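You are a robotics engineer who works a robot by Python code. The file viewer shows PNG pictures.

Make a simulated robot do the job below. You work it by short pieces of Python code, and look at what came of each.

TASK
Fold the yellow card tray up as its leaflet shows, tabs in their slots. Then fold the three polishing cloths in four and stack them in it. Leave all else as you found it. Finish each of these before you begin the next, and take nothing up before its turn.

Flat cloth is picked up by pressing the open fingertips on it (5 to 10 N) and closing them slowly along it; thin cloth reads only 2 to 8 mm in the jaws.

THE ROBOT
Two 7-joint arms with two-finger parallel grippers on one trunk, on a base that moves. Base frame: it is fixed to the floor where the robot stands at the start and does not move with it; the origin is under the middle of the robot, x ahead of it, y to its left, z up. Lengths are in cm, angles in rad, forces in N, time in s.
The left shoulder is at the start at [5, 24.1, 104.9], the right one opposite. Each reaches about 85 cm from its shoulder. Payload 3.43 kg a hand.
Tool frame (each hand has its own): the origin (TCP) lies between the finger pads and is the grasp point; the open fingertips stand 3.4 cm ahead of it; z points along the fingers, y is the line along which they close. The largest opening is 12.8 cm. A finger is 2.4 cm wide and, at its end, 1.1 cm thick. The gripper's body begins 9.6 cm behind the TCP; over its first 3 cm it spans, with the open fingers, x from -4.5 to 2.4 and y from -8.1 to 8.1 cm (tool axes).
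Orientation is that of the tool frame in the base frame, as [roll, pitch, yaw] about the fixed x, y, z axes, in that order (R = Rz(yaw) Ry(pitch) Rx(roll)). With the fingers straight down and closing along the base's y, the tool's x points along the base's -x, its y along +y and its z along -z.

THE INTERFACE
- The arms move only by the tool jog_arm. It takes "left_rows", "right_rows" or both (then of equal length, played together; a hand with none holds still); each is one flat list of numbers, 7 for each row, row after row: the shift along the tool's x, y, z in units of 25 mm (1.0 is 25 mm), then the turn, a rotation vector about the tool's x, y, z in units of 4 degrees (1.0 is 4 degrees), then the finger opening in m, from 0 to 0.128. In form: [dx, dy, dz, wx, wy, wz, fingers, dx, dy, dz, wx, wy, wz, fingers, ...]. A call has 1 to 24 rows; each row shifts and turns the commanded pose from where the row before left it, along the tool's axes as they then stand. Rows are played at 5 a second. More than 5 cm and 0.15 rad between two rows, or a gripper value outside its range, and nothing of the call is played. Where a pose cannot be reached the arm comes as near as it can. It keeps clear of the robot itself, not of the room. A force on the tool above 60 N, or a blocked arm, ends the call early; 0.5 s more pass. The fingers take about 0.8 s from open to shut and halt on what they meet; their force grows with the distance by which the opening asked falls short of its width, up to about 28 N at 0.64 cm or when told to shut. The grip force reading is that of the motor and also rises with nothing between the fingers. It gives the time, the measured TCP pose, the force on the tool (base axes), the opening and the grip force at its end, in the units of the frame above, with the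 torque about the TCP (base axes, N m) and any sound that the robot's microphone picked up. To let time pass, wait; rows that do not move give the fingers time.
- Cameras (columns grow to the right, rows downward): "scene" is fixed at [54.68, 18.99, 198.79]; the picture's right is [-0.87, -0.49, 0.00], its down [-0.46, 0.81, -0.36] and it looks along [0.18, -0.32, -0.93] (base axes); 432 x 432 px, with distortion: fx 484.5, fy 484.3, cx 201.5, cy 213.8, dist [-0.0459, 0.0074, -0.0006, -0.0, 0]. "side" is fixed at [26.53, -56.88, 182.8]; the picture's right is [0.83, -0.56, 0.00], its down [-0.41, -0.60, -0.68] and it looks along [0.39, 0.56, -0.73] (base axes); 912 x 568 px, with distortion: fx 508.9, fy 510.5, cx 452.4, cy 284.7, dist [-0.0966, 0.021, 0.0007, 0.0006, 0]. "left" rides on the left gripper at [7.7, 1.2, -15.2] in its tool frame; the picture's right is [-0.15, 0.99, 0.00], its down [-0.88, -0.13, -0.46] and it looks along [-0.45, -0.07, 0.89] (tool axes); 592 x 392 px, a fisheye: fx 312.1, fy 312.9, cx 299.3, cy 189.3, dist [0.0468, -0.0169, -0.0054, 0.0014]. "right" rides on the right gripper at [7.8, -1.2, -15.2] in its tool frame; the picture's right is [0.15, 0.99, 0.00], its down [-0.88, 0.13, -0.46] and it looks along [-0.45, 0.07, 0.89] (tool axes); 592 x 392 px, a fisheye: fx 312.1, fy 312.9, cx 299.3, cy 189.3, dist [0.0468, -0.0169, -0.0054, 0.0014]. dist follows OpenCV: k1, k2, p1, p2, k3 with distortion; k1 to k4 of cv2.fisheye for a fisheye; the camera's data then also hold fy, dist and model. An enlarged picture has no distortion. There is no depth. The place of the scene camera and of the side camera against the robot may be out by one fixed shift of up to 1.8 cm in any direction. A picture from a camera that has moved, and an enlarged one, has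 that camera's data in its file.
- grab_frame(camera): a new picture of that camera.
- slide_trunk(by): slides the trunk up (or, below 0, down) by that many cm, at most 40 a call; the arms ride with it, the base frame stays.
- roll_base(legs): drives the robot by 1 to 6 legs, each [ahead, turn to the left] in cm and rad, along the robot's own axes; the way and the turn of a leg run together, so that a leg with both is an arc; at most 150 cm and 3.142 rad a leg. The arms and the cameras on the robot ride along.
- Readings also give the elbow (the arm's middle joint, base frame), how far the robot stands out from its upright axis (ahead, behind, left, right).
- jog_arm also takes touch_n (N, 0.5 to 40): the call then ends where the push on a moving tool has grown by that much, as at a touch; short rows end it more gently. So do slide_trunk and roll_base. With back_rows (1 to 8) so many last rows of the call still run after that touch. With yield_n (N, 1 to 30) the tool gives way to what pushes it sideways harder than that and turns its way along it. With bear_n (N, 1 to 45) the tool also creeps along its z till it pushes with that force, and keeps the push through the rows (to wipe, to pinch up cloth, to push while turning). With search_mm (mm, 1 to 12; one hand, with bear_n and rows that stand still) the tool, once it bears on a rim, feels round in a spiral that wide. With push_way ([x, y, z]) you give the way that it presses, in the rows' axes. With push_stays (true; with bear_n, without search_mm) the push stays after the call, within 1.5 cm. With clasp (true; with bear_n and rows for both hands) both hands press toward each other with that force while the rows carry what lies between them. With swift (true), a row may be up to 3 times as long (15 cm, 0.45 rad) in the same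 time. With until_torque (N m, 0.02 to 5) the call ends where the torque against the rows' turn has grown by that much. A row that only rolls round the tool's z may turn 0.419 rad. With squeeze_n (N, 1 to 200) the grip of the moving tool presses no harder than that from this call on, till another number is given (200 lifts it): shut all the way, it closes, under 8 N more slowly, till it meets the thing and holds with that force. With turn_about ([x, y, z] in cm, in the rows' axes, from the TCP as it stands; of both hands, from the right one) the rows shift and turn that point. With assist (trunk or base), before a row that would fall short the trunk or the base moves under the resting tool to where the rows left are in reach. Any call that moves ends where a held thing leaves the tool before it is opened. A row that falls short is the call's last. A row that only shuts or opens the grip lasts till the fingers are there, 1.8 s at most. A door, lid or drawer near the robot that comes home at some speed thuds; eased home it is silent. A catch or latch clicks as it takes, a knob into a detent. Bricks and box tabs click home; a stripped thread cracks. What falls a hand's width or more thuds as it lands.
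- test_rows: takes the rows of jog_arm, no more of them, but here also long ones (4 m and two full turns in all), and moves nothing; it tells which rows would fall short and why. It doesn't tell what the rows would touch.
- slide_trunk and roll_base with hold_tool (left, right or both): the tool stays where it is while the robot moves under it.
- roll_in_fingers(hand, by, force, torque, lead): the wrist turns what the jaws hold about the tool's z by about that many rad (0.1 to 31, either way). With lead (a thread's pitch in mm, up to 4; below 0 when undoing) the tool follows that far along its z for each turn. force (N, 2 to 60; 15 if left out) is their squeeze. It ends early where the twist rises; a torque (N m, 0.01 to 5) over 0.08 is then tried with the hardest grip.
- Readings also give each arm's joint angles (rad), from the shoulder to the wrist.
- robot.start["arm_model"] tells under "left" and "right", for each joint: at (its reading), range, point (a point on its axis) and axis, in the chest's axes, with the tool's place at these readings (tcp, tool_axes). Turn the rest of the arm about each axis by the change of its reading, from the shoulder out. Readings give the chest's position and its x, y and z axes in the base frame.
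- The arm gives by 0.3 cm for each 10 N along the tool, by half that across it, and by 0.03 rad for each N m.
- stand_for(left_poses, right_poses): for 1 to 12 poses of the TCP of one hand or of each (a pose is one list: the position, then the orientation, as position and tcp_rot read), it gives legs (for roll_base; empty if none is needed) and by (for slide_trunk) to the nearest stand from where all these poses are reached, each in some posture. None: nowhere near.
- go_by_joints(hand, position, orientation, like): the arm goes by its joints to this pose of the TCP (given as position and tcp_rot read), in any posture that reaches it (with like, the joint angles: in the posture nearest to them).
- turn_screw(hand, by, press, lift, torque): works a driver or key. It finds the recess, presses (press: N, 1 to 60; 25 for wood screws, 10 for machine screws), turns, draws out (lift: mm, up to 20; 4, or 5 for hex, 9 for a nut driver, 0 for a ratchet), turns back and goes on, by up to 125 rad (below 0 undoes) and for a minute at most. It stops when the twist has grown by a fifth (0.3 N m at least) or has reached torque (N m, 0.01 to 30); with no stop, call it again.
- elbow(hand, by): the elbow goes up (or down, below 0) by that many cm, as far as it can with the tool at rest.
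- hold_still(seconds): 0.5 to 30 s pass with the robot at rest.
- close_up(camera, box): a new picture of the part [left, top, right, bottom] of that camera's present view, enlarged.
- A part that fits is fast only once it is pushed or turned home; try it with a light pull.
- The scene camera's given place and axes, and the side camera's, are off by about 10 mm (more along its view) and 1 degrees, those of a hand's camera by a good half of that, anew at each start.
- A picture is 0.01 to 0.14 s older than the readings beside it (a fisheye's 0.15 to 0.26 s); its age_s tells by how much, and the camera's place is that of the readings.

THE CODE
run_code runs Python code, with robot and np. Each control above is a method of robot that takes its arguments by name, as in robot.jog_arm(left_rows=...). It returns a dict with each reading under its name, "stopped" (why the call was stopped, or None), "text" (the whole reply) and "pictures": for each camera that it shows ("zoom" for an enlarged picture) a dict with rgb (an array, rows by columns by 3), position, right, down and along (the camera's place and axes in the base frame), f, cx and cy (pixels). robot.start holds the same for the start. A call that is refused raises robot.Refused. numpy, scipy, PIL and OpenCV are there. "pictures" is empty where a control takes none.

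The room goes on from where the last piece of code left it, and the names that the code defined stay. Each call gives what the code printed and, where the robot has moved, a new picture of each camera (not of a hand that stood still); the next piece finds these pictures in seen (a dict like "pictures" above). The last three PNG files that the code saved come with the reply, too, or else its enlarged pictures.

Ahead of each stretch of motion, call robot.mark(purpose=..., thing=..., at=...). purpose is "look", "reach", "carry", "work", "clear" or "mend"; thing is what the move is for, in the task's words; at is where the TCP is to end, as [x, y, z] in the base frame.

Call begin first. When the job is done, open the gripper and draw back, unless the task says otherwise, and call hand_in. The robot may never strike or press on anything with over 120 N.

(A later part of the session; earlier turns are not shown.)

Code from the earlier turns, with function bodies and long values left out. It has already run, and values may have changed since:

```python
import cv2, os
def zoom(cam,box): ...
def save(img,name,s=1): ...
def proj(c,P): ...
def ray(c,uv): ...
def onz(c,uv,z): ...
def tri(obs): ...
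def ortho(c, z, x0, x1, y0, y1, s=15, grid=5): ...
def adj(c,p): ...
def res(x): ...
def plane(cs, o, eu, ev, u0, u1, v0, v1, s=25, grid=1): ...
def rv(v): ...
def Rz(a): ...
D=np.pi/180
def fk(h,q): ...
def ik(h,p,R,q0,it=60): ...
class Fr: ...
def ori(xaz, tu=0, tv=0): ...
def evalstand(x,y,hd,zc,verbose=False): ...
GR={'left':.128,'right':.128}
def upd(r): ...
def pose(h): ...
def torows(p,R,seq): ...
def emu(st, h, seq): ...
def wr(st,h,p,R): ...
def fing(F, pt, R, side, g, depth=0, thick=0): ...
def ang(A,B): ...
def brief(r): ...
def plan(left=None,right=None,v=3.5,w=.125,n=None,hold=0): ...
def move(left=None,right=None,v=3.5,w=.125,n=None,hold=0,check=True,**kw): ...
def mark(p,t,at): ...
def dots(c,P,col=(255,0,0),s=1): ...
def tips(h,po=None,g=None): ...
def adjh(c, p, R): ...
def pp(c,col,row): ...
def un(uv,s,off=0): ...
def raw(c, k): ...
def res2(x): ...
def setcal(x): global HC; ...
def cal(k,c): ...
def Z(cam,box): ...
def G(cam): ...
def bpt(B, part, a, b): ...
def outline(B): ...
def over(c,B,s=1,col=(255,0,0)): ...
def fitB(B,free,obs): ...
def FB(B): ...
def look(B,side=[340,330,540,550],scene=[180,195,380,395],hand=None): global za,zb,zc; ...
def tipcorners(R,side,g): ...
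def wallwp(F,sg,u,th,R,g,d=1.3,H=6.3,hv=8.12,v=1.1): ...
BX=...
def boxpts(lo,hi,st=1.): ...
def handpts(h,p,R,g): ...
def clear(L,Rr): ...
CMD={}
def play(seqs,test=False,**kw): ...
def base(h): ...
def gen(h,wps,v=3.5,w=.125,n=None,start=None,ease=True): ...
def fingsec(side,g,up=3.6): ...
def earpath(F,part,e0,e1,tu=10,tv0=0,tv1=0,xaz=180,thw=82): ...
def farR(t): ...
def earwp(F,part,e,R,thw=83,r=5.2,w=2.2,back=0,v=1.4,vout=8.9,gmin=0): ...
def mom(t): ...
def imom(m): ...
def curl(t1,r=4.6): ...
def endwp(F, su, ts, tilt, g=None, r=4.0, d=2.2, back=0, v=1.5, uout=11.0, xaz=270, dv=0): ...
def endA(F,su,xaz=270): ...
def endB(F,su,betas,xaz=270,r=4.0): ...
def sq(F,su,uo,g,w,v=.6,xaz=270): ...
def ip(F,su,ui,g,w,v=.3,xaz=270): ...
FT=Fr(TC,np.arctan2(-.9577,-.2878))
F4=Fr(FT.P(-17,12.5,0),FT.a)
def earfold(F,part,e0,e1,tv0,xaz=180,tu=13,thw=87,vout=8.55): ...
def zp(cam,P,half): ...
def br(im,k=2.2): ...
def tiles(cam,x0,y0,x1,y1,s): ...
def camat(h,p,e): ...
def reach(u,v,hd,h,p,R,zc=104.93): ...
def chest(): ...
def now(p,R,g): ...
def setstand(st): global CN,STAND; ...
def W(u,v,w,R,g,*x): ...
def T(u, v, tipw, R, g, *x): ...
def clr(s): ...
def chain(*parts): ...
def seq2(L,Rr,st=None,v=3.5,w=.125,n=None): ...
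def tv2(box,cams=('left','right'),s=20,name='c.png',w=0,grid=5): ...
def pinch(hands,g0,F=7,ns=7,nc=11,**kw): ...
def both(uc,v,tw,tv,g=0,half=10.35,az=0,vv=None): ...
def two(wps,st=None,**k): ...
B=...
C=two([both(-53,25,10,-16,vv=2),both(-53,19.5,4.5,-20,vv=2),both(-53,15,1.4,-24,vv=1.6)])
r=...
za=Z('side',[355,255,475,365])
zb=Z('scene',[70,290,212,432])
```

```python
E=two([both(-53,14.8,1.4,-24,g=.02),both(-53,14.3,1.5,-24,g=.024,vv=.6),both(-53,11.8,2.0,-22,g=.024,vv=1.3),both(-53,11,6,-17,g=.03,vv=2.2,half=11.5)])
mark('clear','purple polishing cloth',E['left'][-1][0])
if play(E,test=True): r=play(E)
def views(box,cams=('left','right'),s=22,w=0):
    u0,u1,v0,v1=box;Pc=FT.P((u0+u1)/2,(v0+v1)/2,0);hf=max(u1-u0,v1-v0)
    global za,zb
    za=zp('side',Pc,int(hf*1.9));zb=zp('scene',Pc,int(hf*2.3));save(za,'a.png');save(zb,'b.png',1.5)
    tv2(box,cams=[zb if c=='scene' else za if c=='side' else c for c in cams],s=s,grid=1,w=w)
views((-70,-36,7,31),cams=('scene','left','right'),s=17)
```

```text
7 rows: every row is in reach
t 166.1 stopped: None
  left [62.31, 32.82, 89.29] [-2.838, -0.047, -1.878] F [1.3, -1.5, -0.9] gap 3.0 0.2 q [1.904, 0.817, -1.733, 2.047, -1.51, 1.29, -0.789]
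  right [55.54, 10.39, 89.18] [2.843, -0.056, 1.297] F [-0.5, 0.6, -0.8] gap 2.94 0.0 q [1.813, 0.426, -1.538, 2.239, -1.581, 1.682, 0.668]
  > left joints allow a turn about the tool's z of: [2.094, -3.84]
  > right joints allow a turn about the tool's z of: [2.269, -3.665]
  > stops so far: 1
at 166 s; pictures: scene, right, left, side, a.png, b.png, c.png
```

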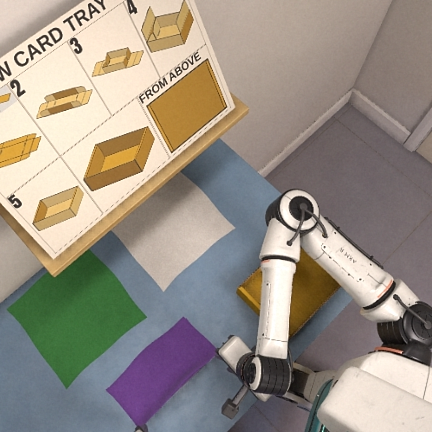

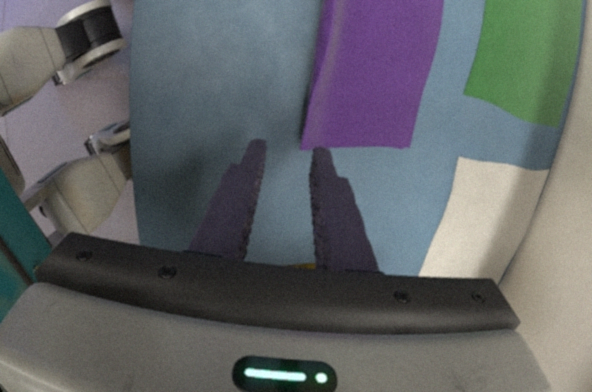

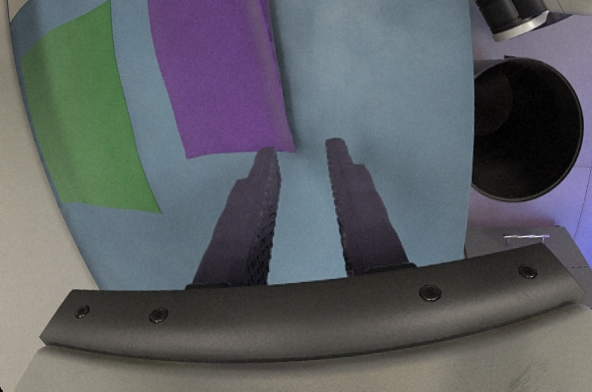

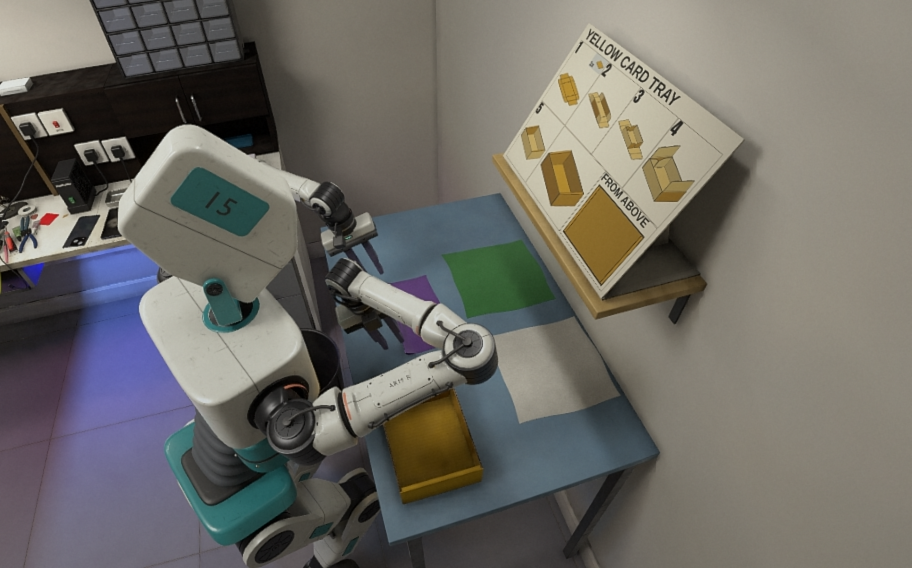

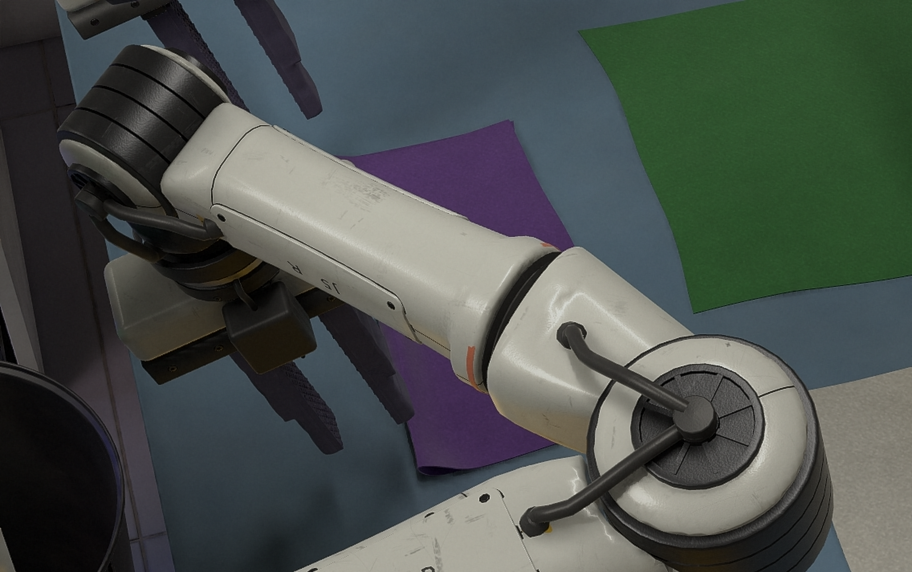

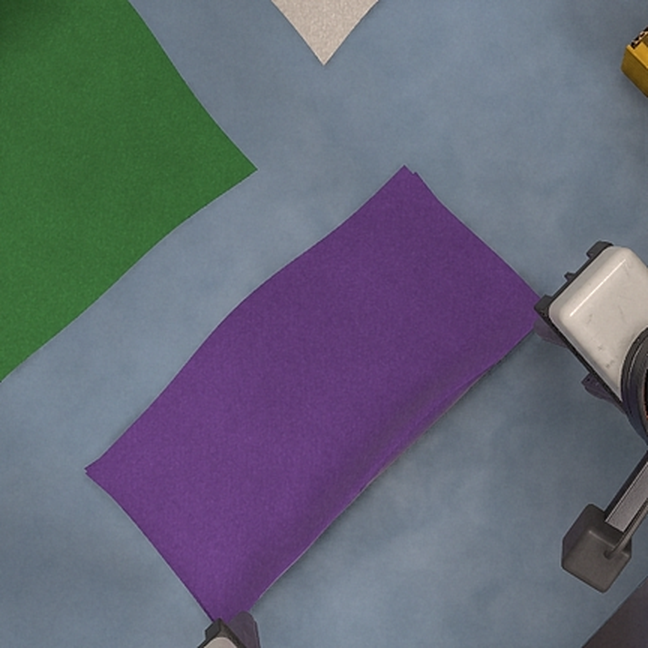

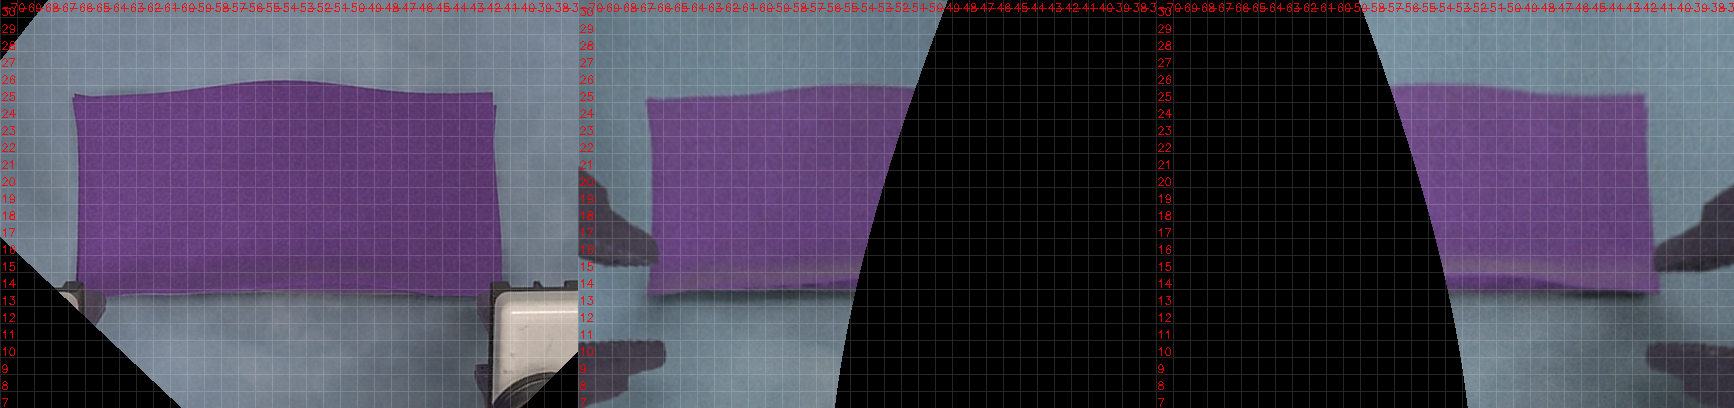

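```python
def tray_path(xaz,v=12.8,h0=.27,u1=-21):
    return [T(-40,17,17.5,ori(xaz),0,3),T(-28,14.5,19.3,ori(xaz,-3),0,3),T(-15,v,19,ori(xaz,-5),0,3),T(-11.5,v,15.5,ori(xaz,-6),0,2),T(-11.3,v,12+h0,ori(xaz,-7),0,2),T(-12.3,v,10+h0,ori(xaz,-8),0,2),T(-17,v,4.7+h0,ori(xaz,-12),0,2),T(u1,v,1.4+h0,ori(xaz,-15),0,1.6)]
for xaz in(270,90):
    s=gen('right',[T(-53.25,19.6,5,ori(xaz),.052),T(-53.25,19.6,1,ori(xaz),.052,2),T(-53.25,19.6,12,ori(xaz),0)]+tray_path(xaz),w=.14)
    print(xaz);play({'right':s},test=True)
print(FT.inv(F4.o),(F4.a-FT.a)/D)
za=zp('side',F4.P(0,0,3),70);zb=zp('scene',F4.P(0,0,3),80);save(over(za,BX),'a.png');save(over(zb,BX,1.5),'b.png')
```

```text
270
43 rows: every row is in reach
90
44 rows: every row is in reach
[-17.   12.5   0. ] 0.0
at 166 s; pictures: scene, side, a.png, b.png
```

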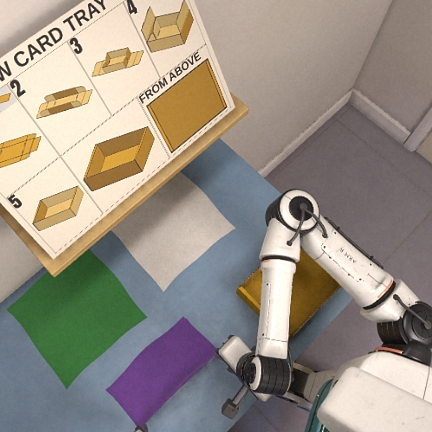

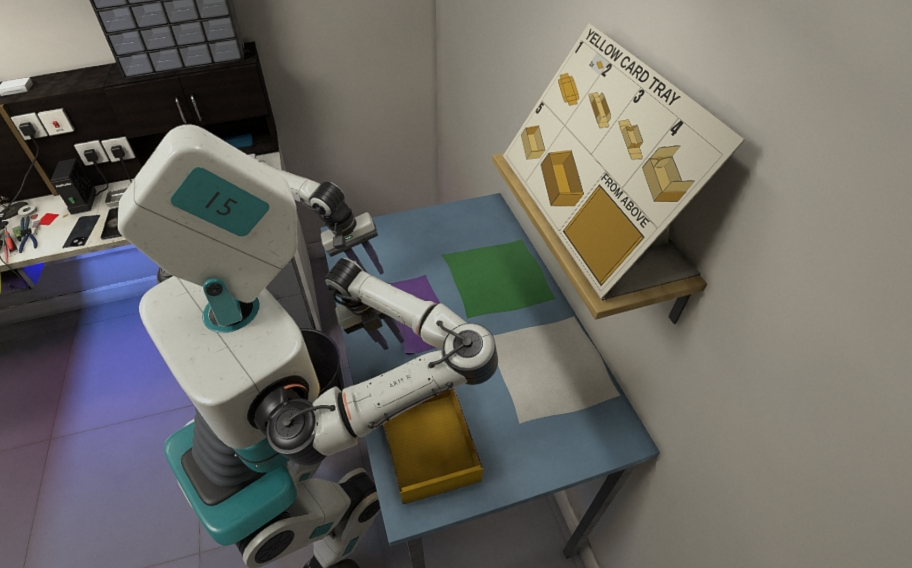

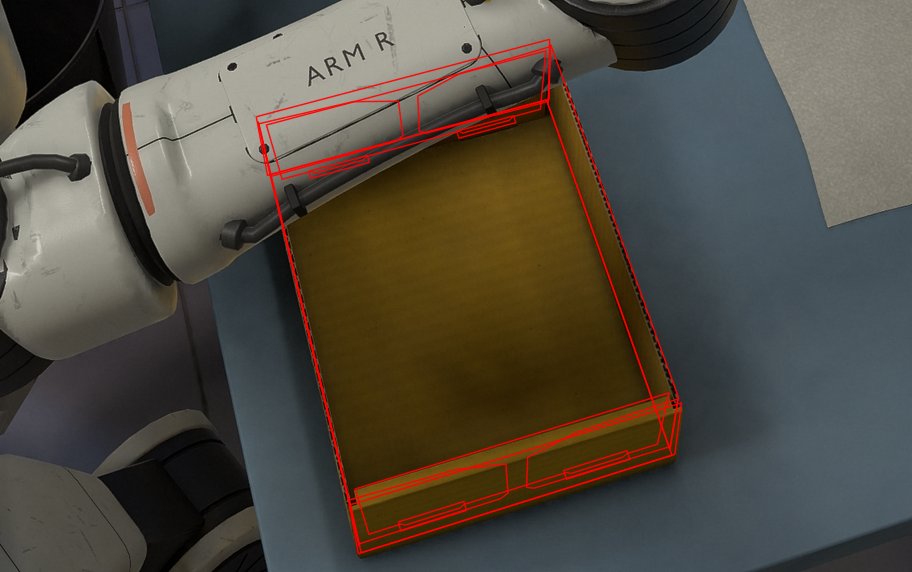

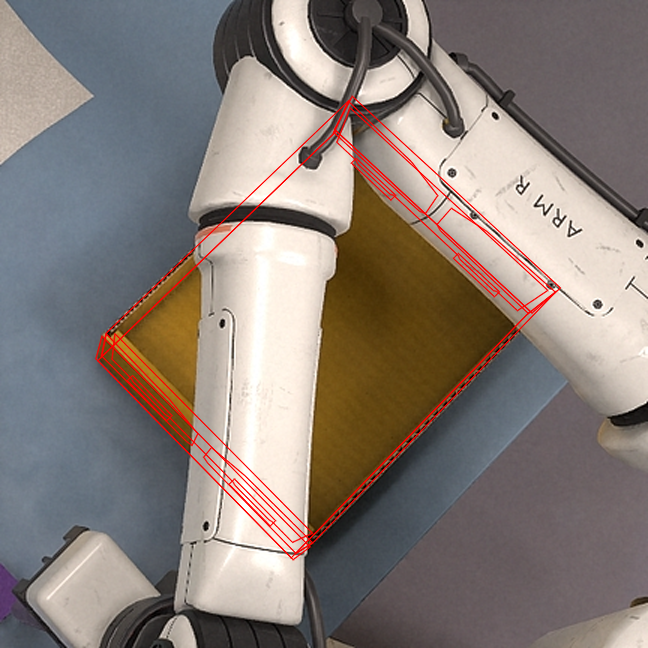

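```python
A=seq2([T(-72,16,8,ori(0,-3,-18),.02),T(-76,26,8,ori(0,-3,-22),.0,2)],[T(-53.25,19.4,5,ori(270),.052),T(-53.25,19.4,1.2,ori(270),.052,2)],w=.14)
print(clr(A))
mark('reach','purple polishing cloth',A['right'][-1][0])
if play(A,test=True): r=play(A)
tv2((-70,-36,7,31),cams=('right',),grid=1,s=30)
print(FT.inv(tips('right').mean(0)))
```

```text
[5.4, 6.3, 7.2, 8.4, 9.7, 10.2, 10.6, 9.4, 8.4, 7.5, 6.7, 6.1, 6.1, 6.8, 7.3]
15 rows: every row is in reach
t 169.5 stopped: None
  left [79.71, 39.64, 91.03] [-2.758, -0.051, -1.883] F [0.1, 0.3, -0.4] gap 0.0 19.0 q [1.805, 0.602, -1.707, 1.283, -1.417, 1.237, -1.351]
  right [68.07, 19.17, 84.55] [-3.133, 0.004, 2.847] F [-1.7, -0.1, 1.3] gap 5.25 0.1 q [1.625, 0.175, -1.548, 1.377, -1.527, 1.621, -1.491]
  > left joints allow a turn about the tool's z of: [1.571, -4.363]
  > right joints allow a turn about the tool's z of: [4.538, -1.396]
  > stops so far: 1
[-53.22447743  19.43910842   0.95015272]
at 170 s; pictures: scene, right, left, side, c.png
```

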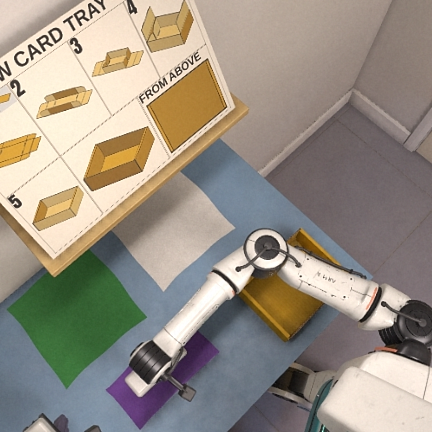

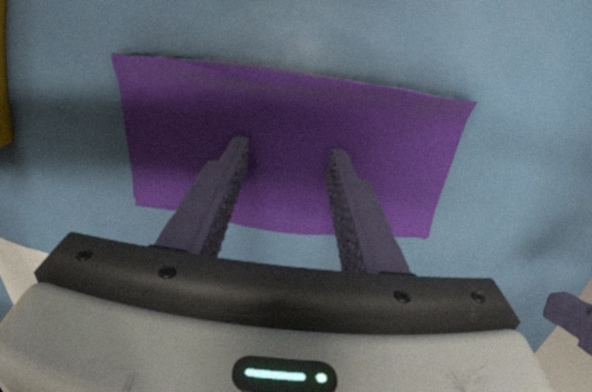

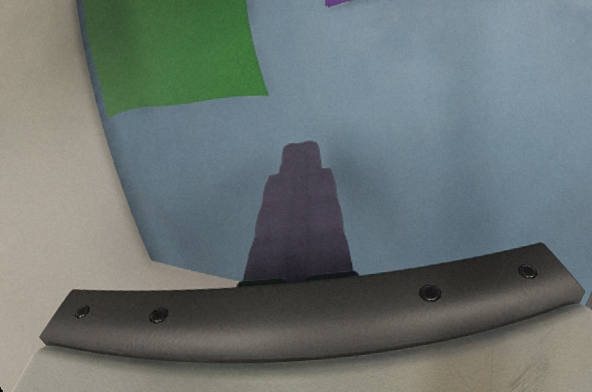

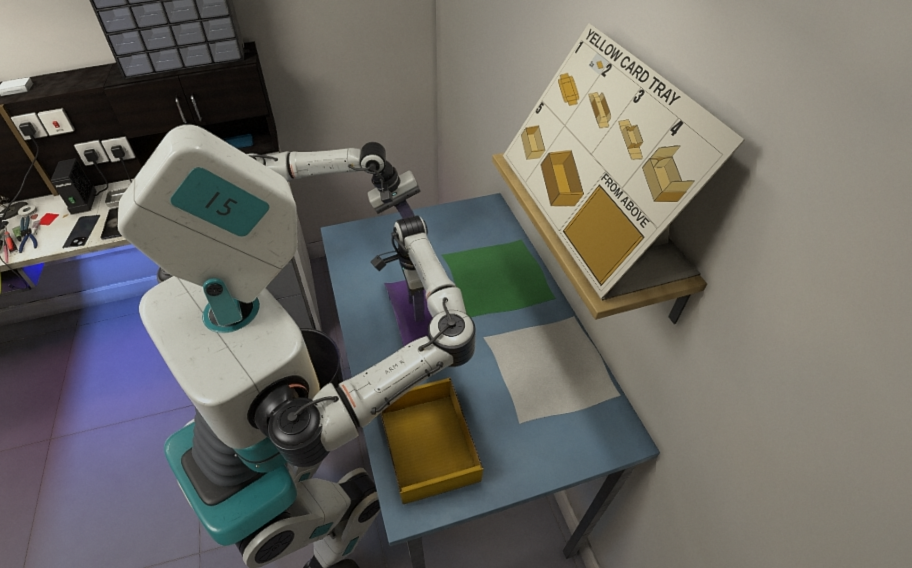

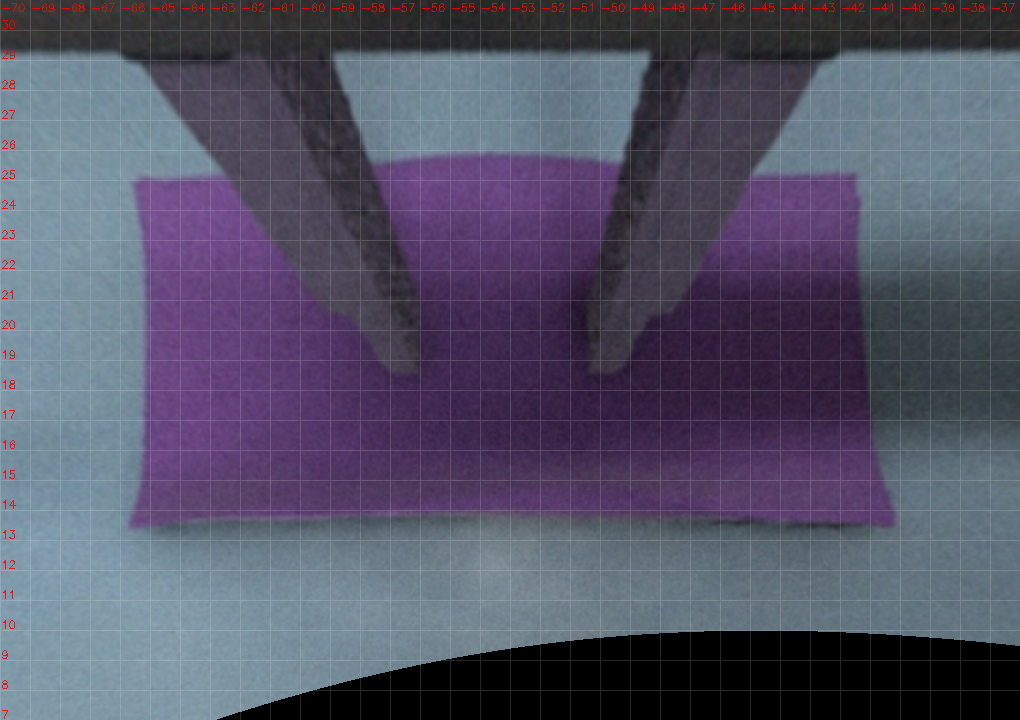

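```python
mark('reach','purple polishing cloth',FT.P(-53.25,19.4,3.4))
r=pinch(['right'],.052,F=8,ns=6,nc=8)
tv2((-70,-36,7,31),cams=('right',),grid=1,s=30)
za=zp('side',FT.P(-53,19,0),45);save(za,'a.png')
zb=zp('scene',FT.P(-53,19,0),60);save(zb,'b.png',1.5)
```

```text
t 175.5 stopped: None
  left [79.75, 39.68, 91.08] [-2.756, -0.051, -1.883] F [0.5, 0.7, -0.8] gap 0.0 18.8 q [1.805, 0.602, -1.707, 1.279, -1.419, 1.236, -1.351]
  right [68.13, 19.13, 83.56] [-3.14, 0.002, 2.847] F [-3.4, -0.8, 7.7] gap 0.18 24.6 q [1.607, 0.18, -1.557, 1.382, -1.541, 1.6, -1.492]
  > right joints allow a turn about the tool's z of: [4.538, -1.396]
  > stops so far: 1
at 176 s; pictures: scene, right, side, c.png, a.png, b.png
```

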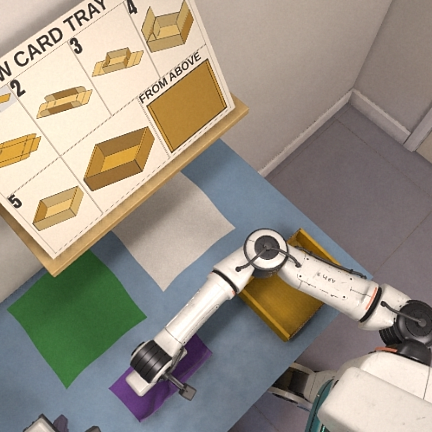

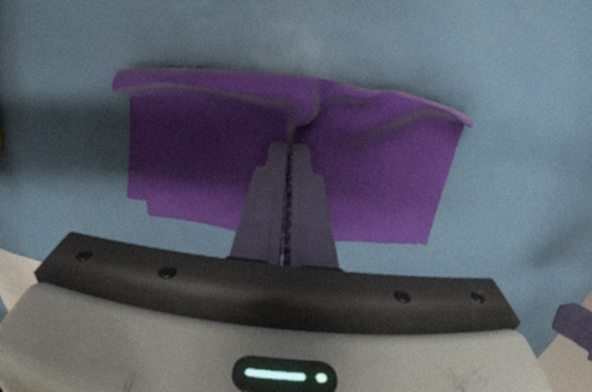

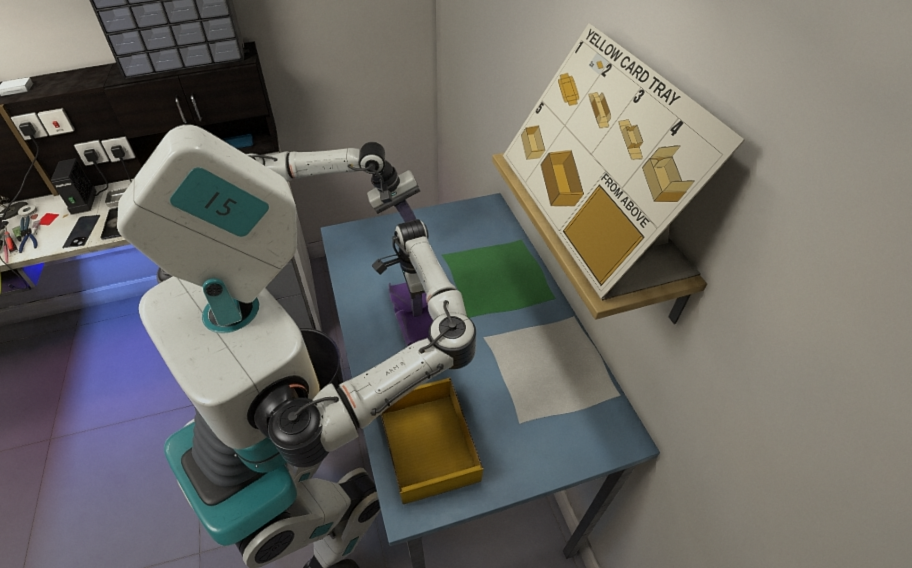

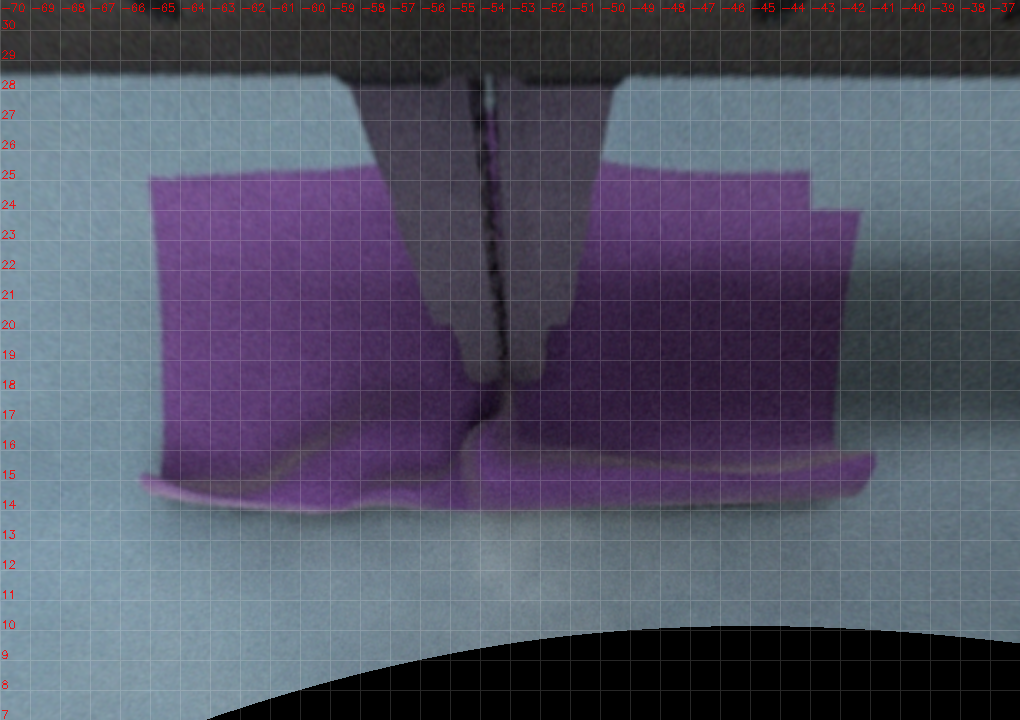

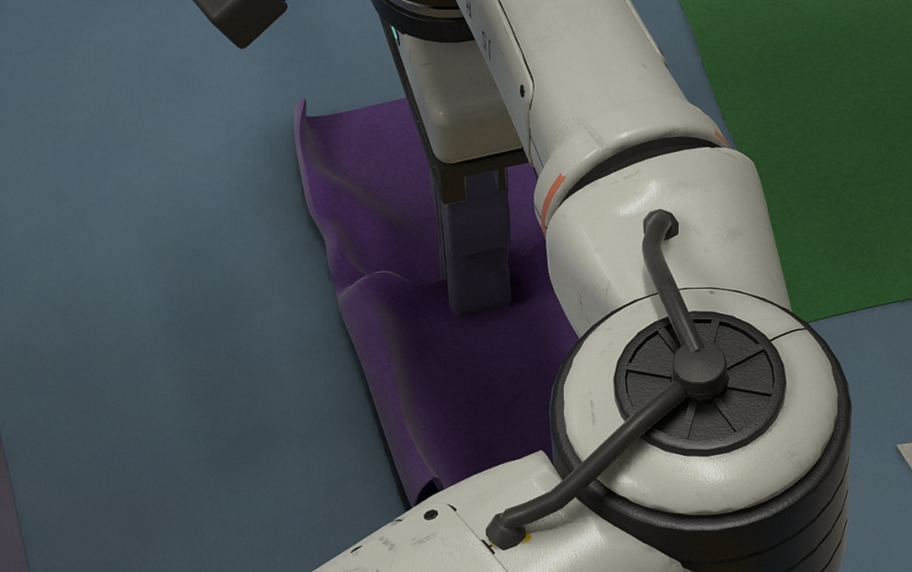

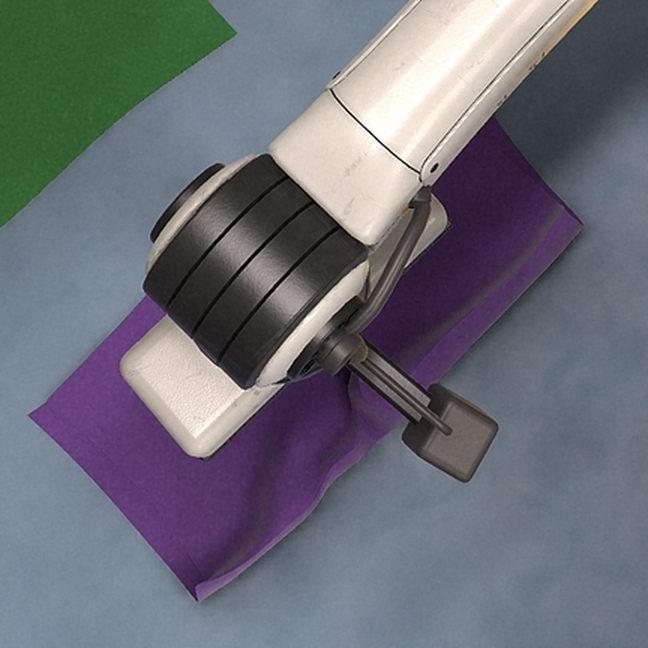

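```python
def enh(c,g=1.6,k=1):
    im=(c['rgb'] if isinstance(c,dict) else c).astype(np.float32);im=cv2.GaussianBlur(im,(0,0),.7)
    im=im+k*(im-cv2.GaussianBlur(im,(0,0),6));return np.clip(im*g,0,255).astype(np.uint8)
z1=Z('right',[100,50,300,250]);z2=Z('right',[290,55,490,255])
save(np.concatenate([enh(z1),enh(z2)],1),'a.png',1.3)
zb=zp('scene',FT.P(-61,20,0),36);zc=zp('side',FT.P(-55,18,0),30)
save(enh(zb,1.5,1.5),'b.png',2);save(enh(zc,2,1.5),'c.png',1.3)
```

```text
at 176 s; pictures: a.png, b.png, c.png
```

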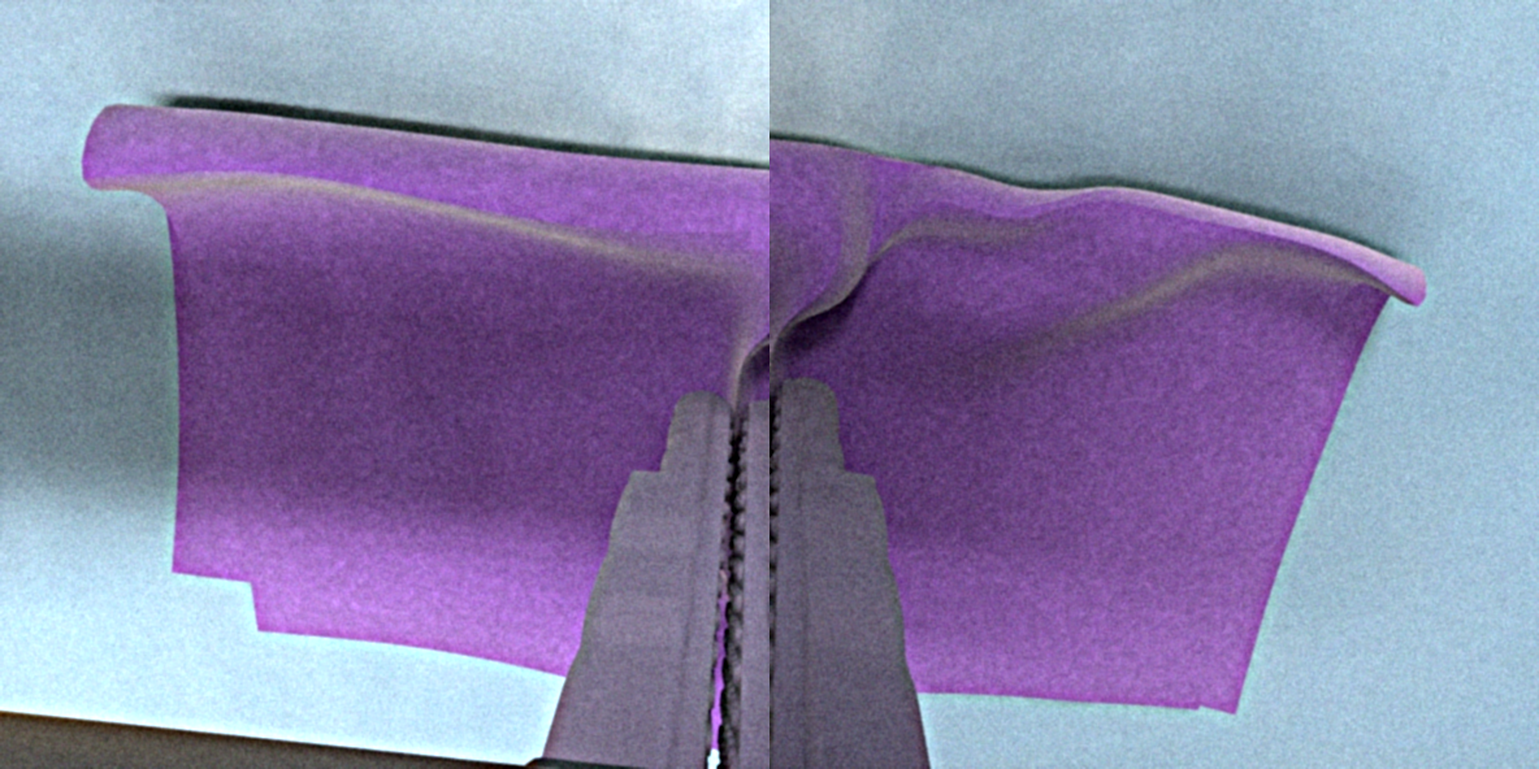

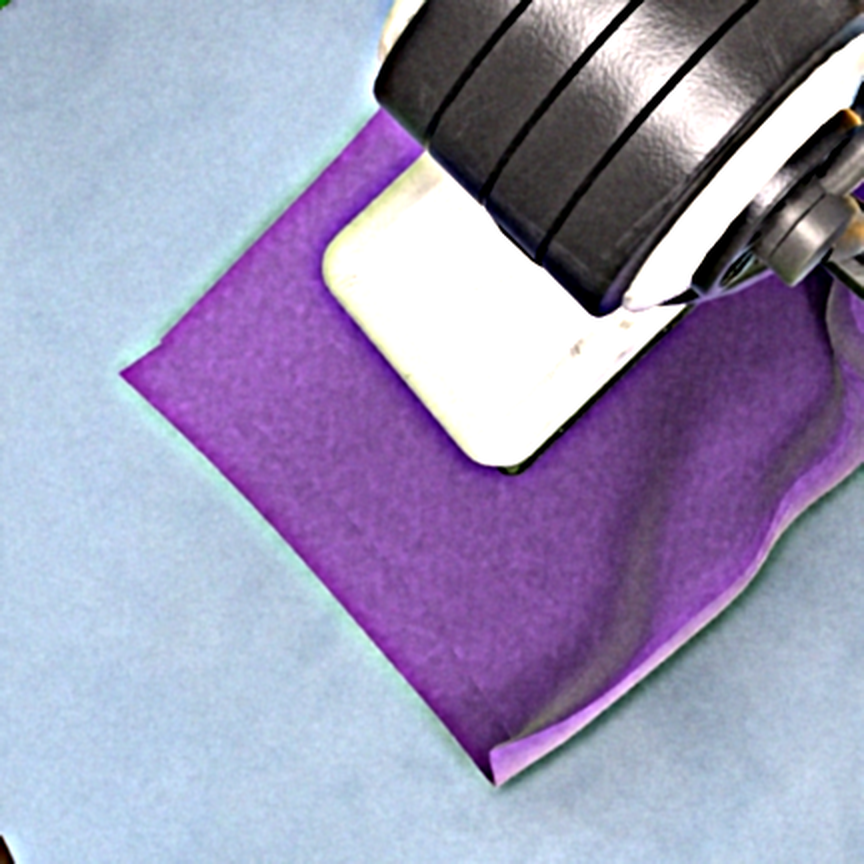

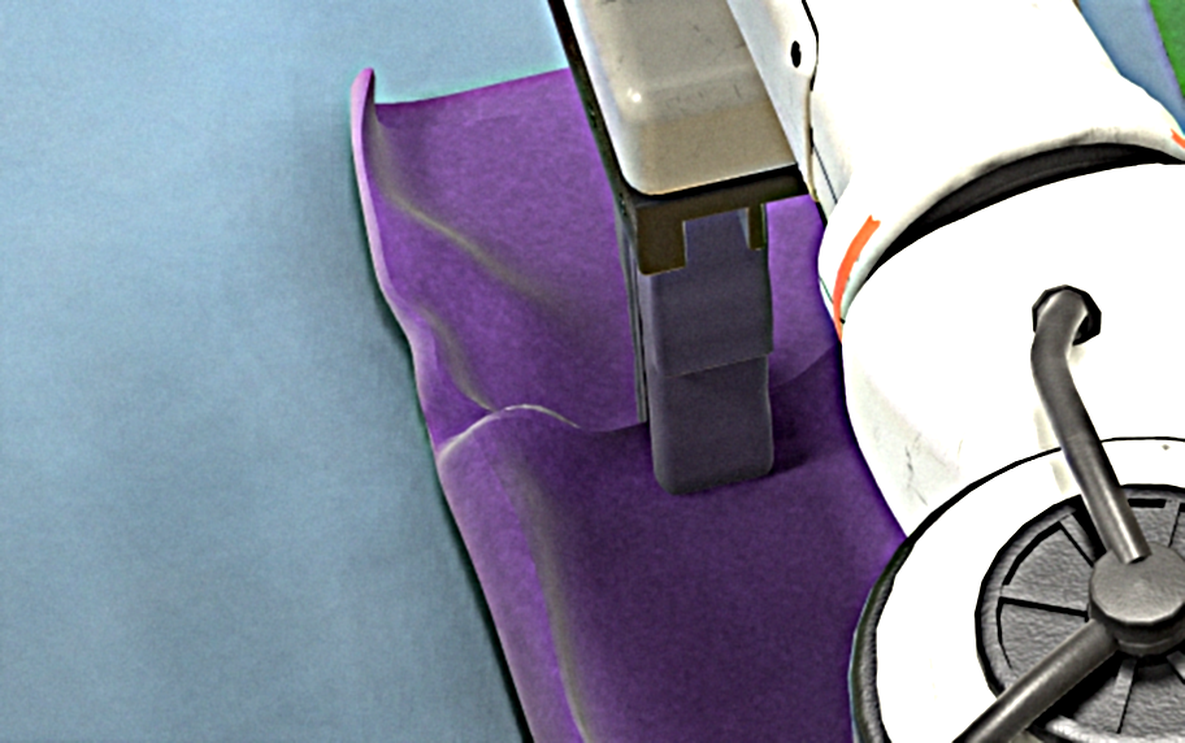

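```python
mark('mend','purple polishing cloth',FT.P(-53.25,19.4,3.4))
rows=[float(x) for g in [.012,.022,.032,.044] for x in [0,0,0,0,0,0,g]]
r=upd(robot.jog_arm(right_rows=rows,bear_n=6));brief(r);GR['right']=.044;CMD['right']=None
mark('mend','purple polishing cloth',FT.P(-42.4,19.4,5.5))
r=move(right=[T(-53.2,19.4,3,ori(270),.044,2),T(-42.4,19.4,2.6,ori(270,2.5),.042,3)])
tv2((-70,-36,7,31),cams=('right',),grid=1,s=30)
za=zp('side',FT.P(-53,19,0),40);save(enh(za,1.8),'a.png')
zb=zp('scene',FT.P(-53,19,0),60);save(enh(zb,1.2),'b.png',1.7)
```

```text
t 177.5 stopped: None
  left [79.75, 39.68, 91.1] [-2.756, -0.051, -1.883] F [0.4, 0.7, -0.8] gap 0.0 19.5 q [1.805, 0.602, -1.707, 1.279, -1.419, 1.236, -1.353]
  right [68.16, 19.11, 83.56] [-3.14, 0.0, 2.845] F [-3.2, -0.5, 5.9] gap 4.35 0.0 q [1.607, 0.182, -1.555, 1.379, -1.539, 1.6, -1.492]
  > right joints allow a turn about the tool's z of: [4.538, -1.396]
  > stops so far: 1
7 rows: every row is in reach
t 179.4 stopped: None
  left [79.78, 39.7, 91.05] [-2.758, -0.051, -1.883] F [-0.8, -0.7, -0.6] gap 0.0 18.9 q [1.803, 0.602, -1.707, 1.279, -1.417, 1.236, -1.353]
  right [64.83, 8.68, 85.74] [3.101, 0.003, 2.854] F [-2.7, 0.6, 0.2] gap 4.41 0.0 q [1.625, 0.565, -1.501, 1.824, -1.511, 1.614, -1.438]
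  > right joints allow a turn about the tool's z of: [4.363, -1.571]
  > stops so far: 1
at 179 s; pictures: scene, right, side, c.png, a.png, b.png
```

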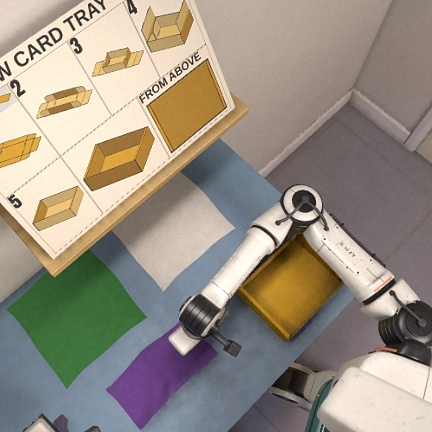

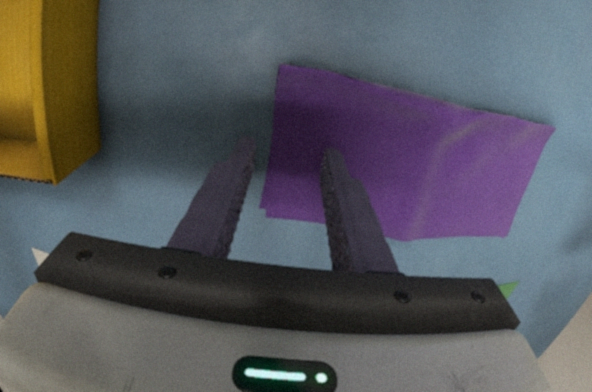

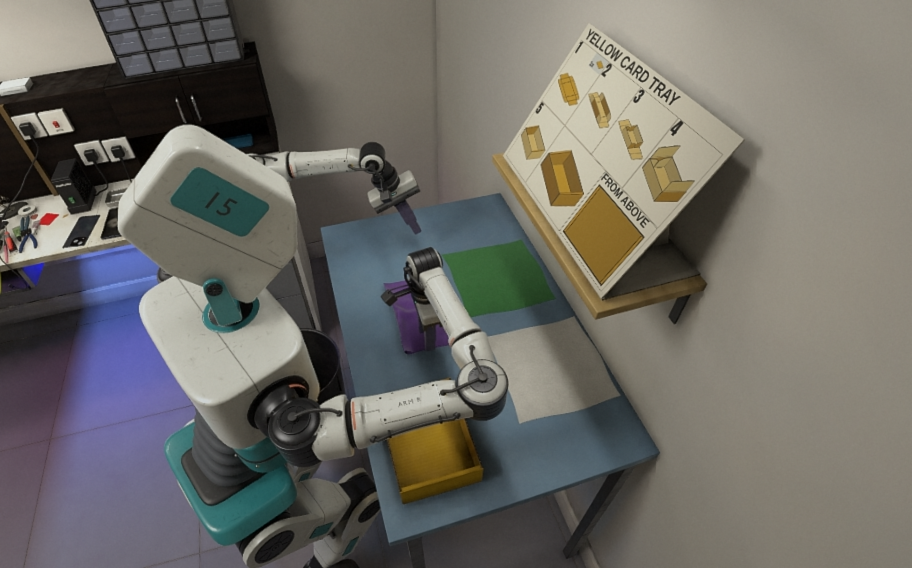

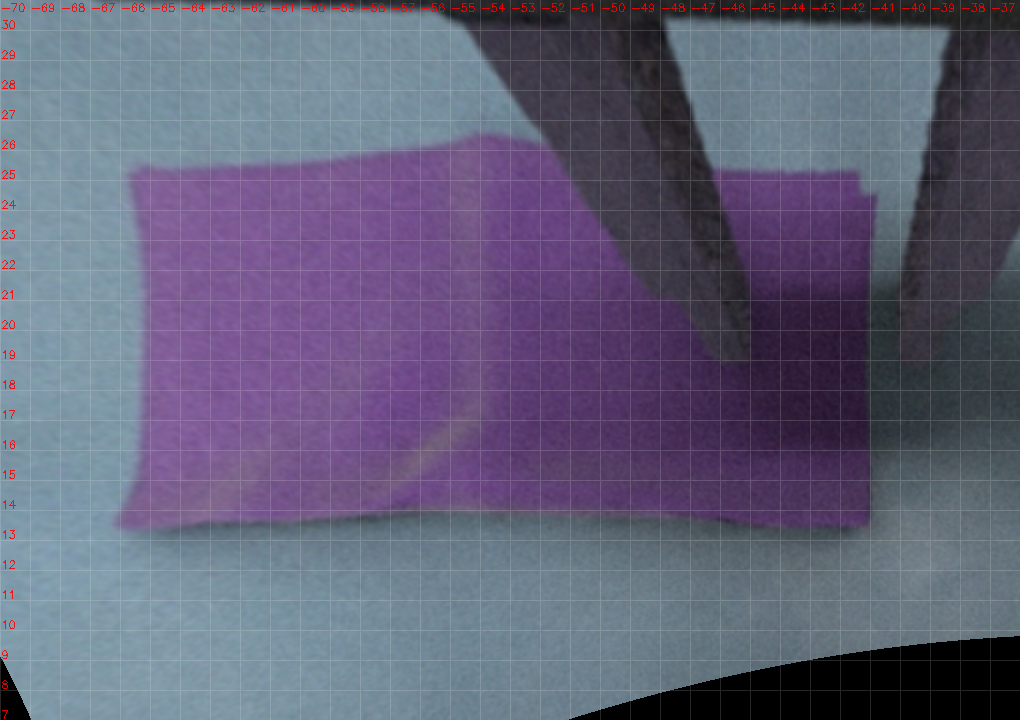

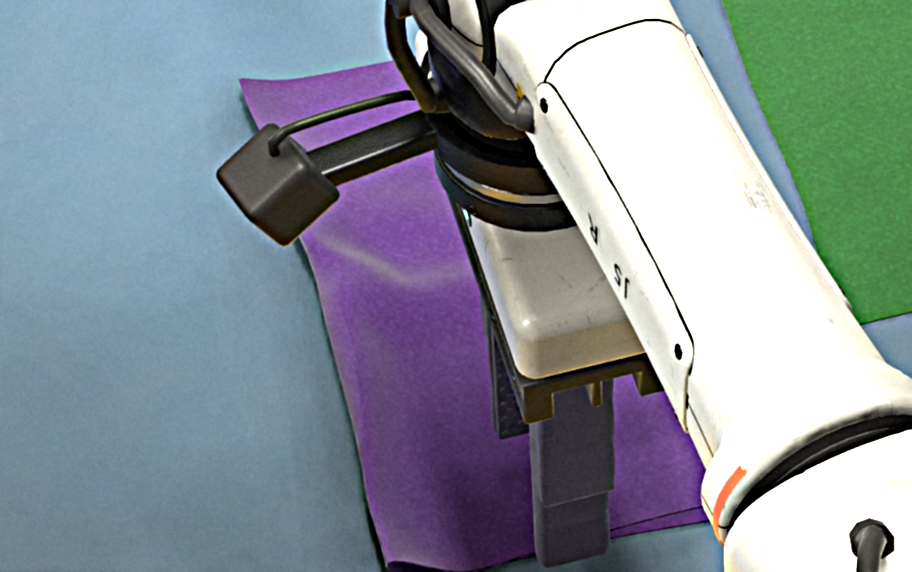

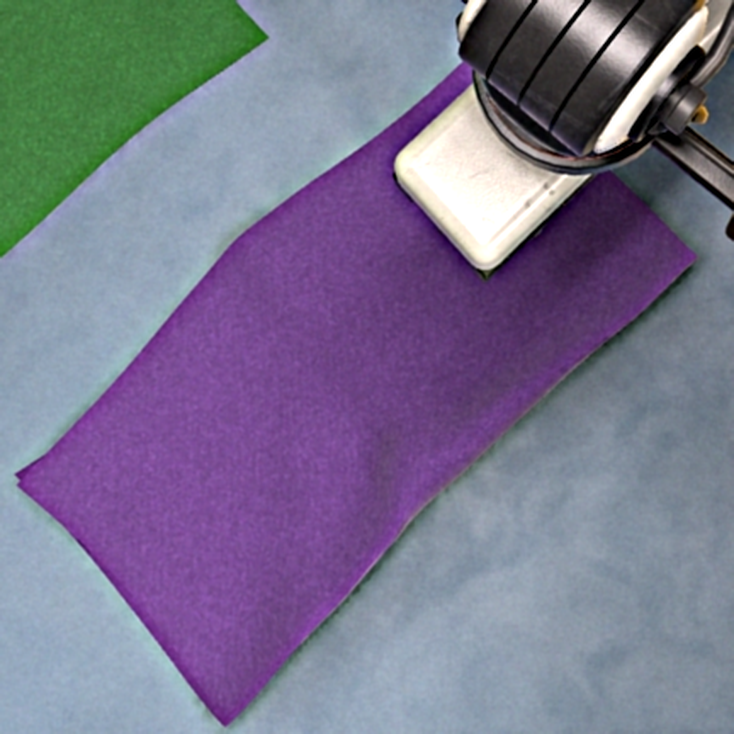

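```python
def edgepinch(h,ui,v,g0,sgn=1,xaz=270,t0=2.5,t1=3.5,F=8,ns=6,nc=12,h0=.7,az=0):
    # ui,v: inner finger's face; the outer finger lies g0 (cm) toward sgn*u
    e=np.array([np.cos(az*D),np.sin(az*D)])*sgn
    def wp(g,t,hh): 
        c=np.array([ui,v])+e*g/2;return T(c[0],c[1],hh,Rz(az*D)@ori(xaz,sgn*t),g/100)
    r=move(**{h:[wp(g0,t0,h0)+(1.5,)]})
    if r is None or r['stopped']:return r
    s=[wp(g0,t0,h0)]*ns+[wp(g0*(1-k/nc),t0+(t1-t0)*k/nc,h0-.04*k/nc) for k in range(1,nc+1)]
    s+=[s[-1]]*3
    r=upd(robot.jog_arm(**{h+'_rows':torows(*s[0][:2],s)},bear_n=F));brief(r);GR[h]=0;CMD[h]=None
    return r
mark('reach','purple polishing cloth',FT.P(-44.4,19.4,3.4))
r=edgepinch('right',-44.6,19.4,4.3)
print(FT.inv(tips('right').mean(0)))
z1=Z('right',[180,30,420,270]);save(enh(z1,1.5),'c.png',1.3)
za=zp('side',FT.P(-45,19,0),28);save(enh(za,1.8),'a.png')
zb=zp('scene',FT.P(-53,19,0),60);save(enh(zb,1.2),'b.png',1.7)
```

```text
3 rows: every row is in reach
t 180.4 stopped: None
  left [79.78, 39.69, 91.06] [-2.758, -0.051, -1.883] F [-0.8, -0.8, -0.8] gap 0.0 19.4 q [1.805, 0.602, -1.707, 1.279, -1.419, 1.236, -1.351]
  right [64.84, 8.68, 84.12] [3.1, -0.002, 2.848] F [-0.9, 0.1, 1.8] gap 4.41 0.1 q [1.595, 0.571, -1.517, 1.827, -1.538, 1.588, -1.436]
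  > right joints allow a turn about the tool's z of: [4.363, -1.571]
  > stops so far: 1
t 184.7 stopped: None
  left [79.74, 39.68, 91.1] [-2.756, -0.051, -1.883] F [-0.3, -1.6, 0.6] gap 0.0 19.6 q [1.805, 0.602, -1.707, 1.279, -1.419, 1.236, -1.351]
  right [65.47, 10.68, 83.52] [3.08, 0.004, 2.847] F [-1.6, -1.3, 8.8] gap 0.42 28.4 q [1.58, 0.517, -1.52, 1.778, -1.564, 1.564, -1.431]
  > right joints allow a turn about the tool's z of: [4.363, -1.571]
  > stops so far: 1
[-44.58390144  19.39312151  -0.07352568]
at 185 s; pictures: scene, right, side, c.png, a.png, b.png
```

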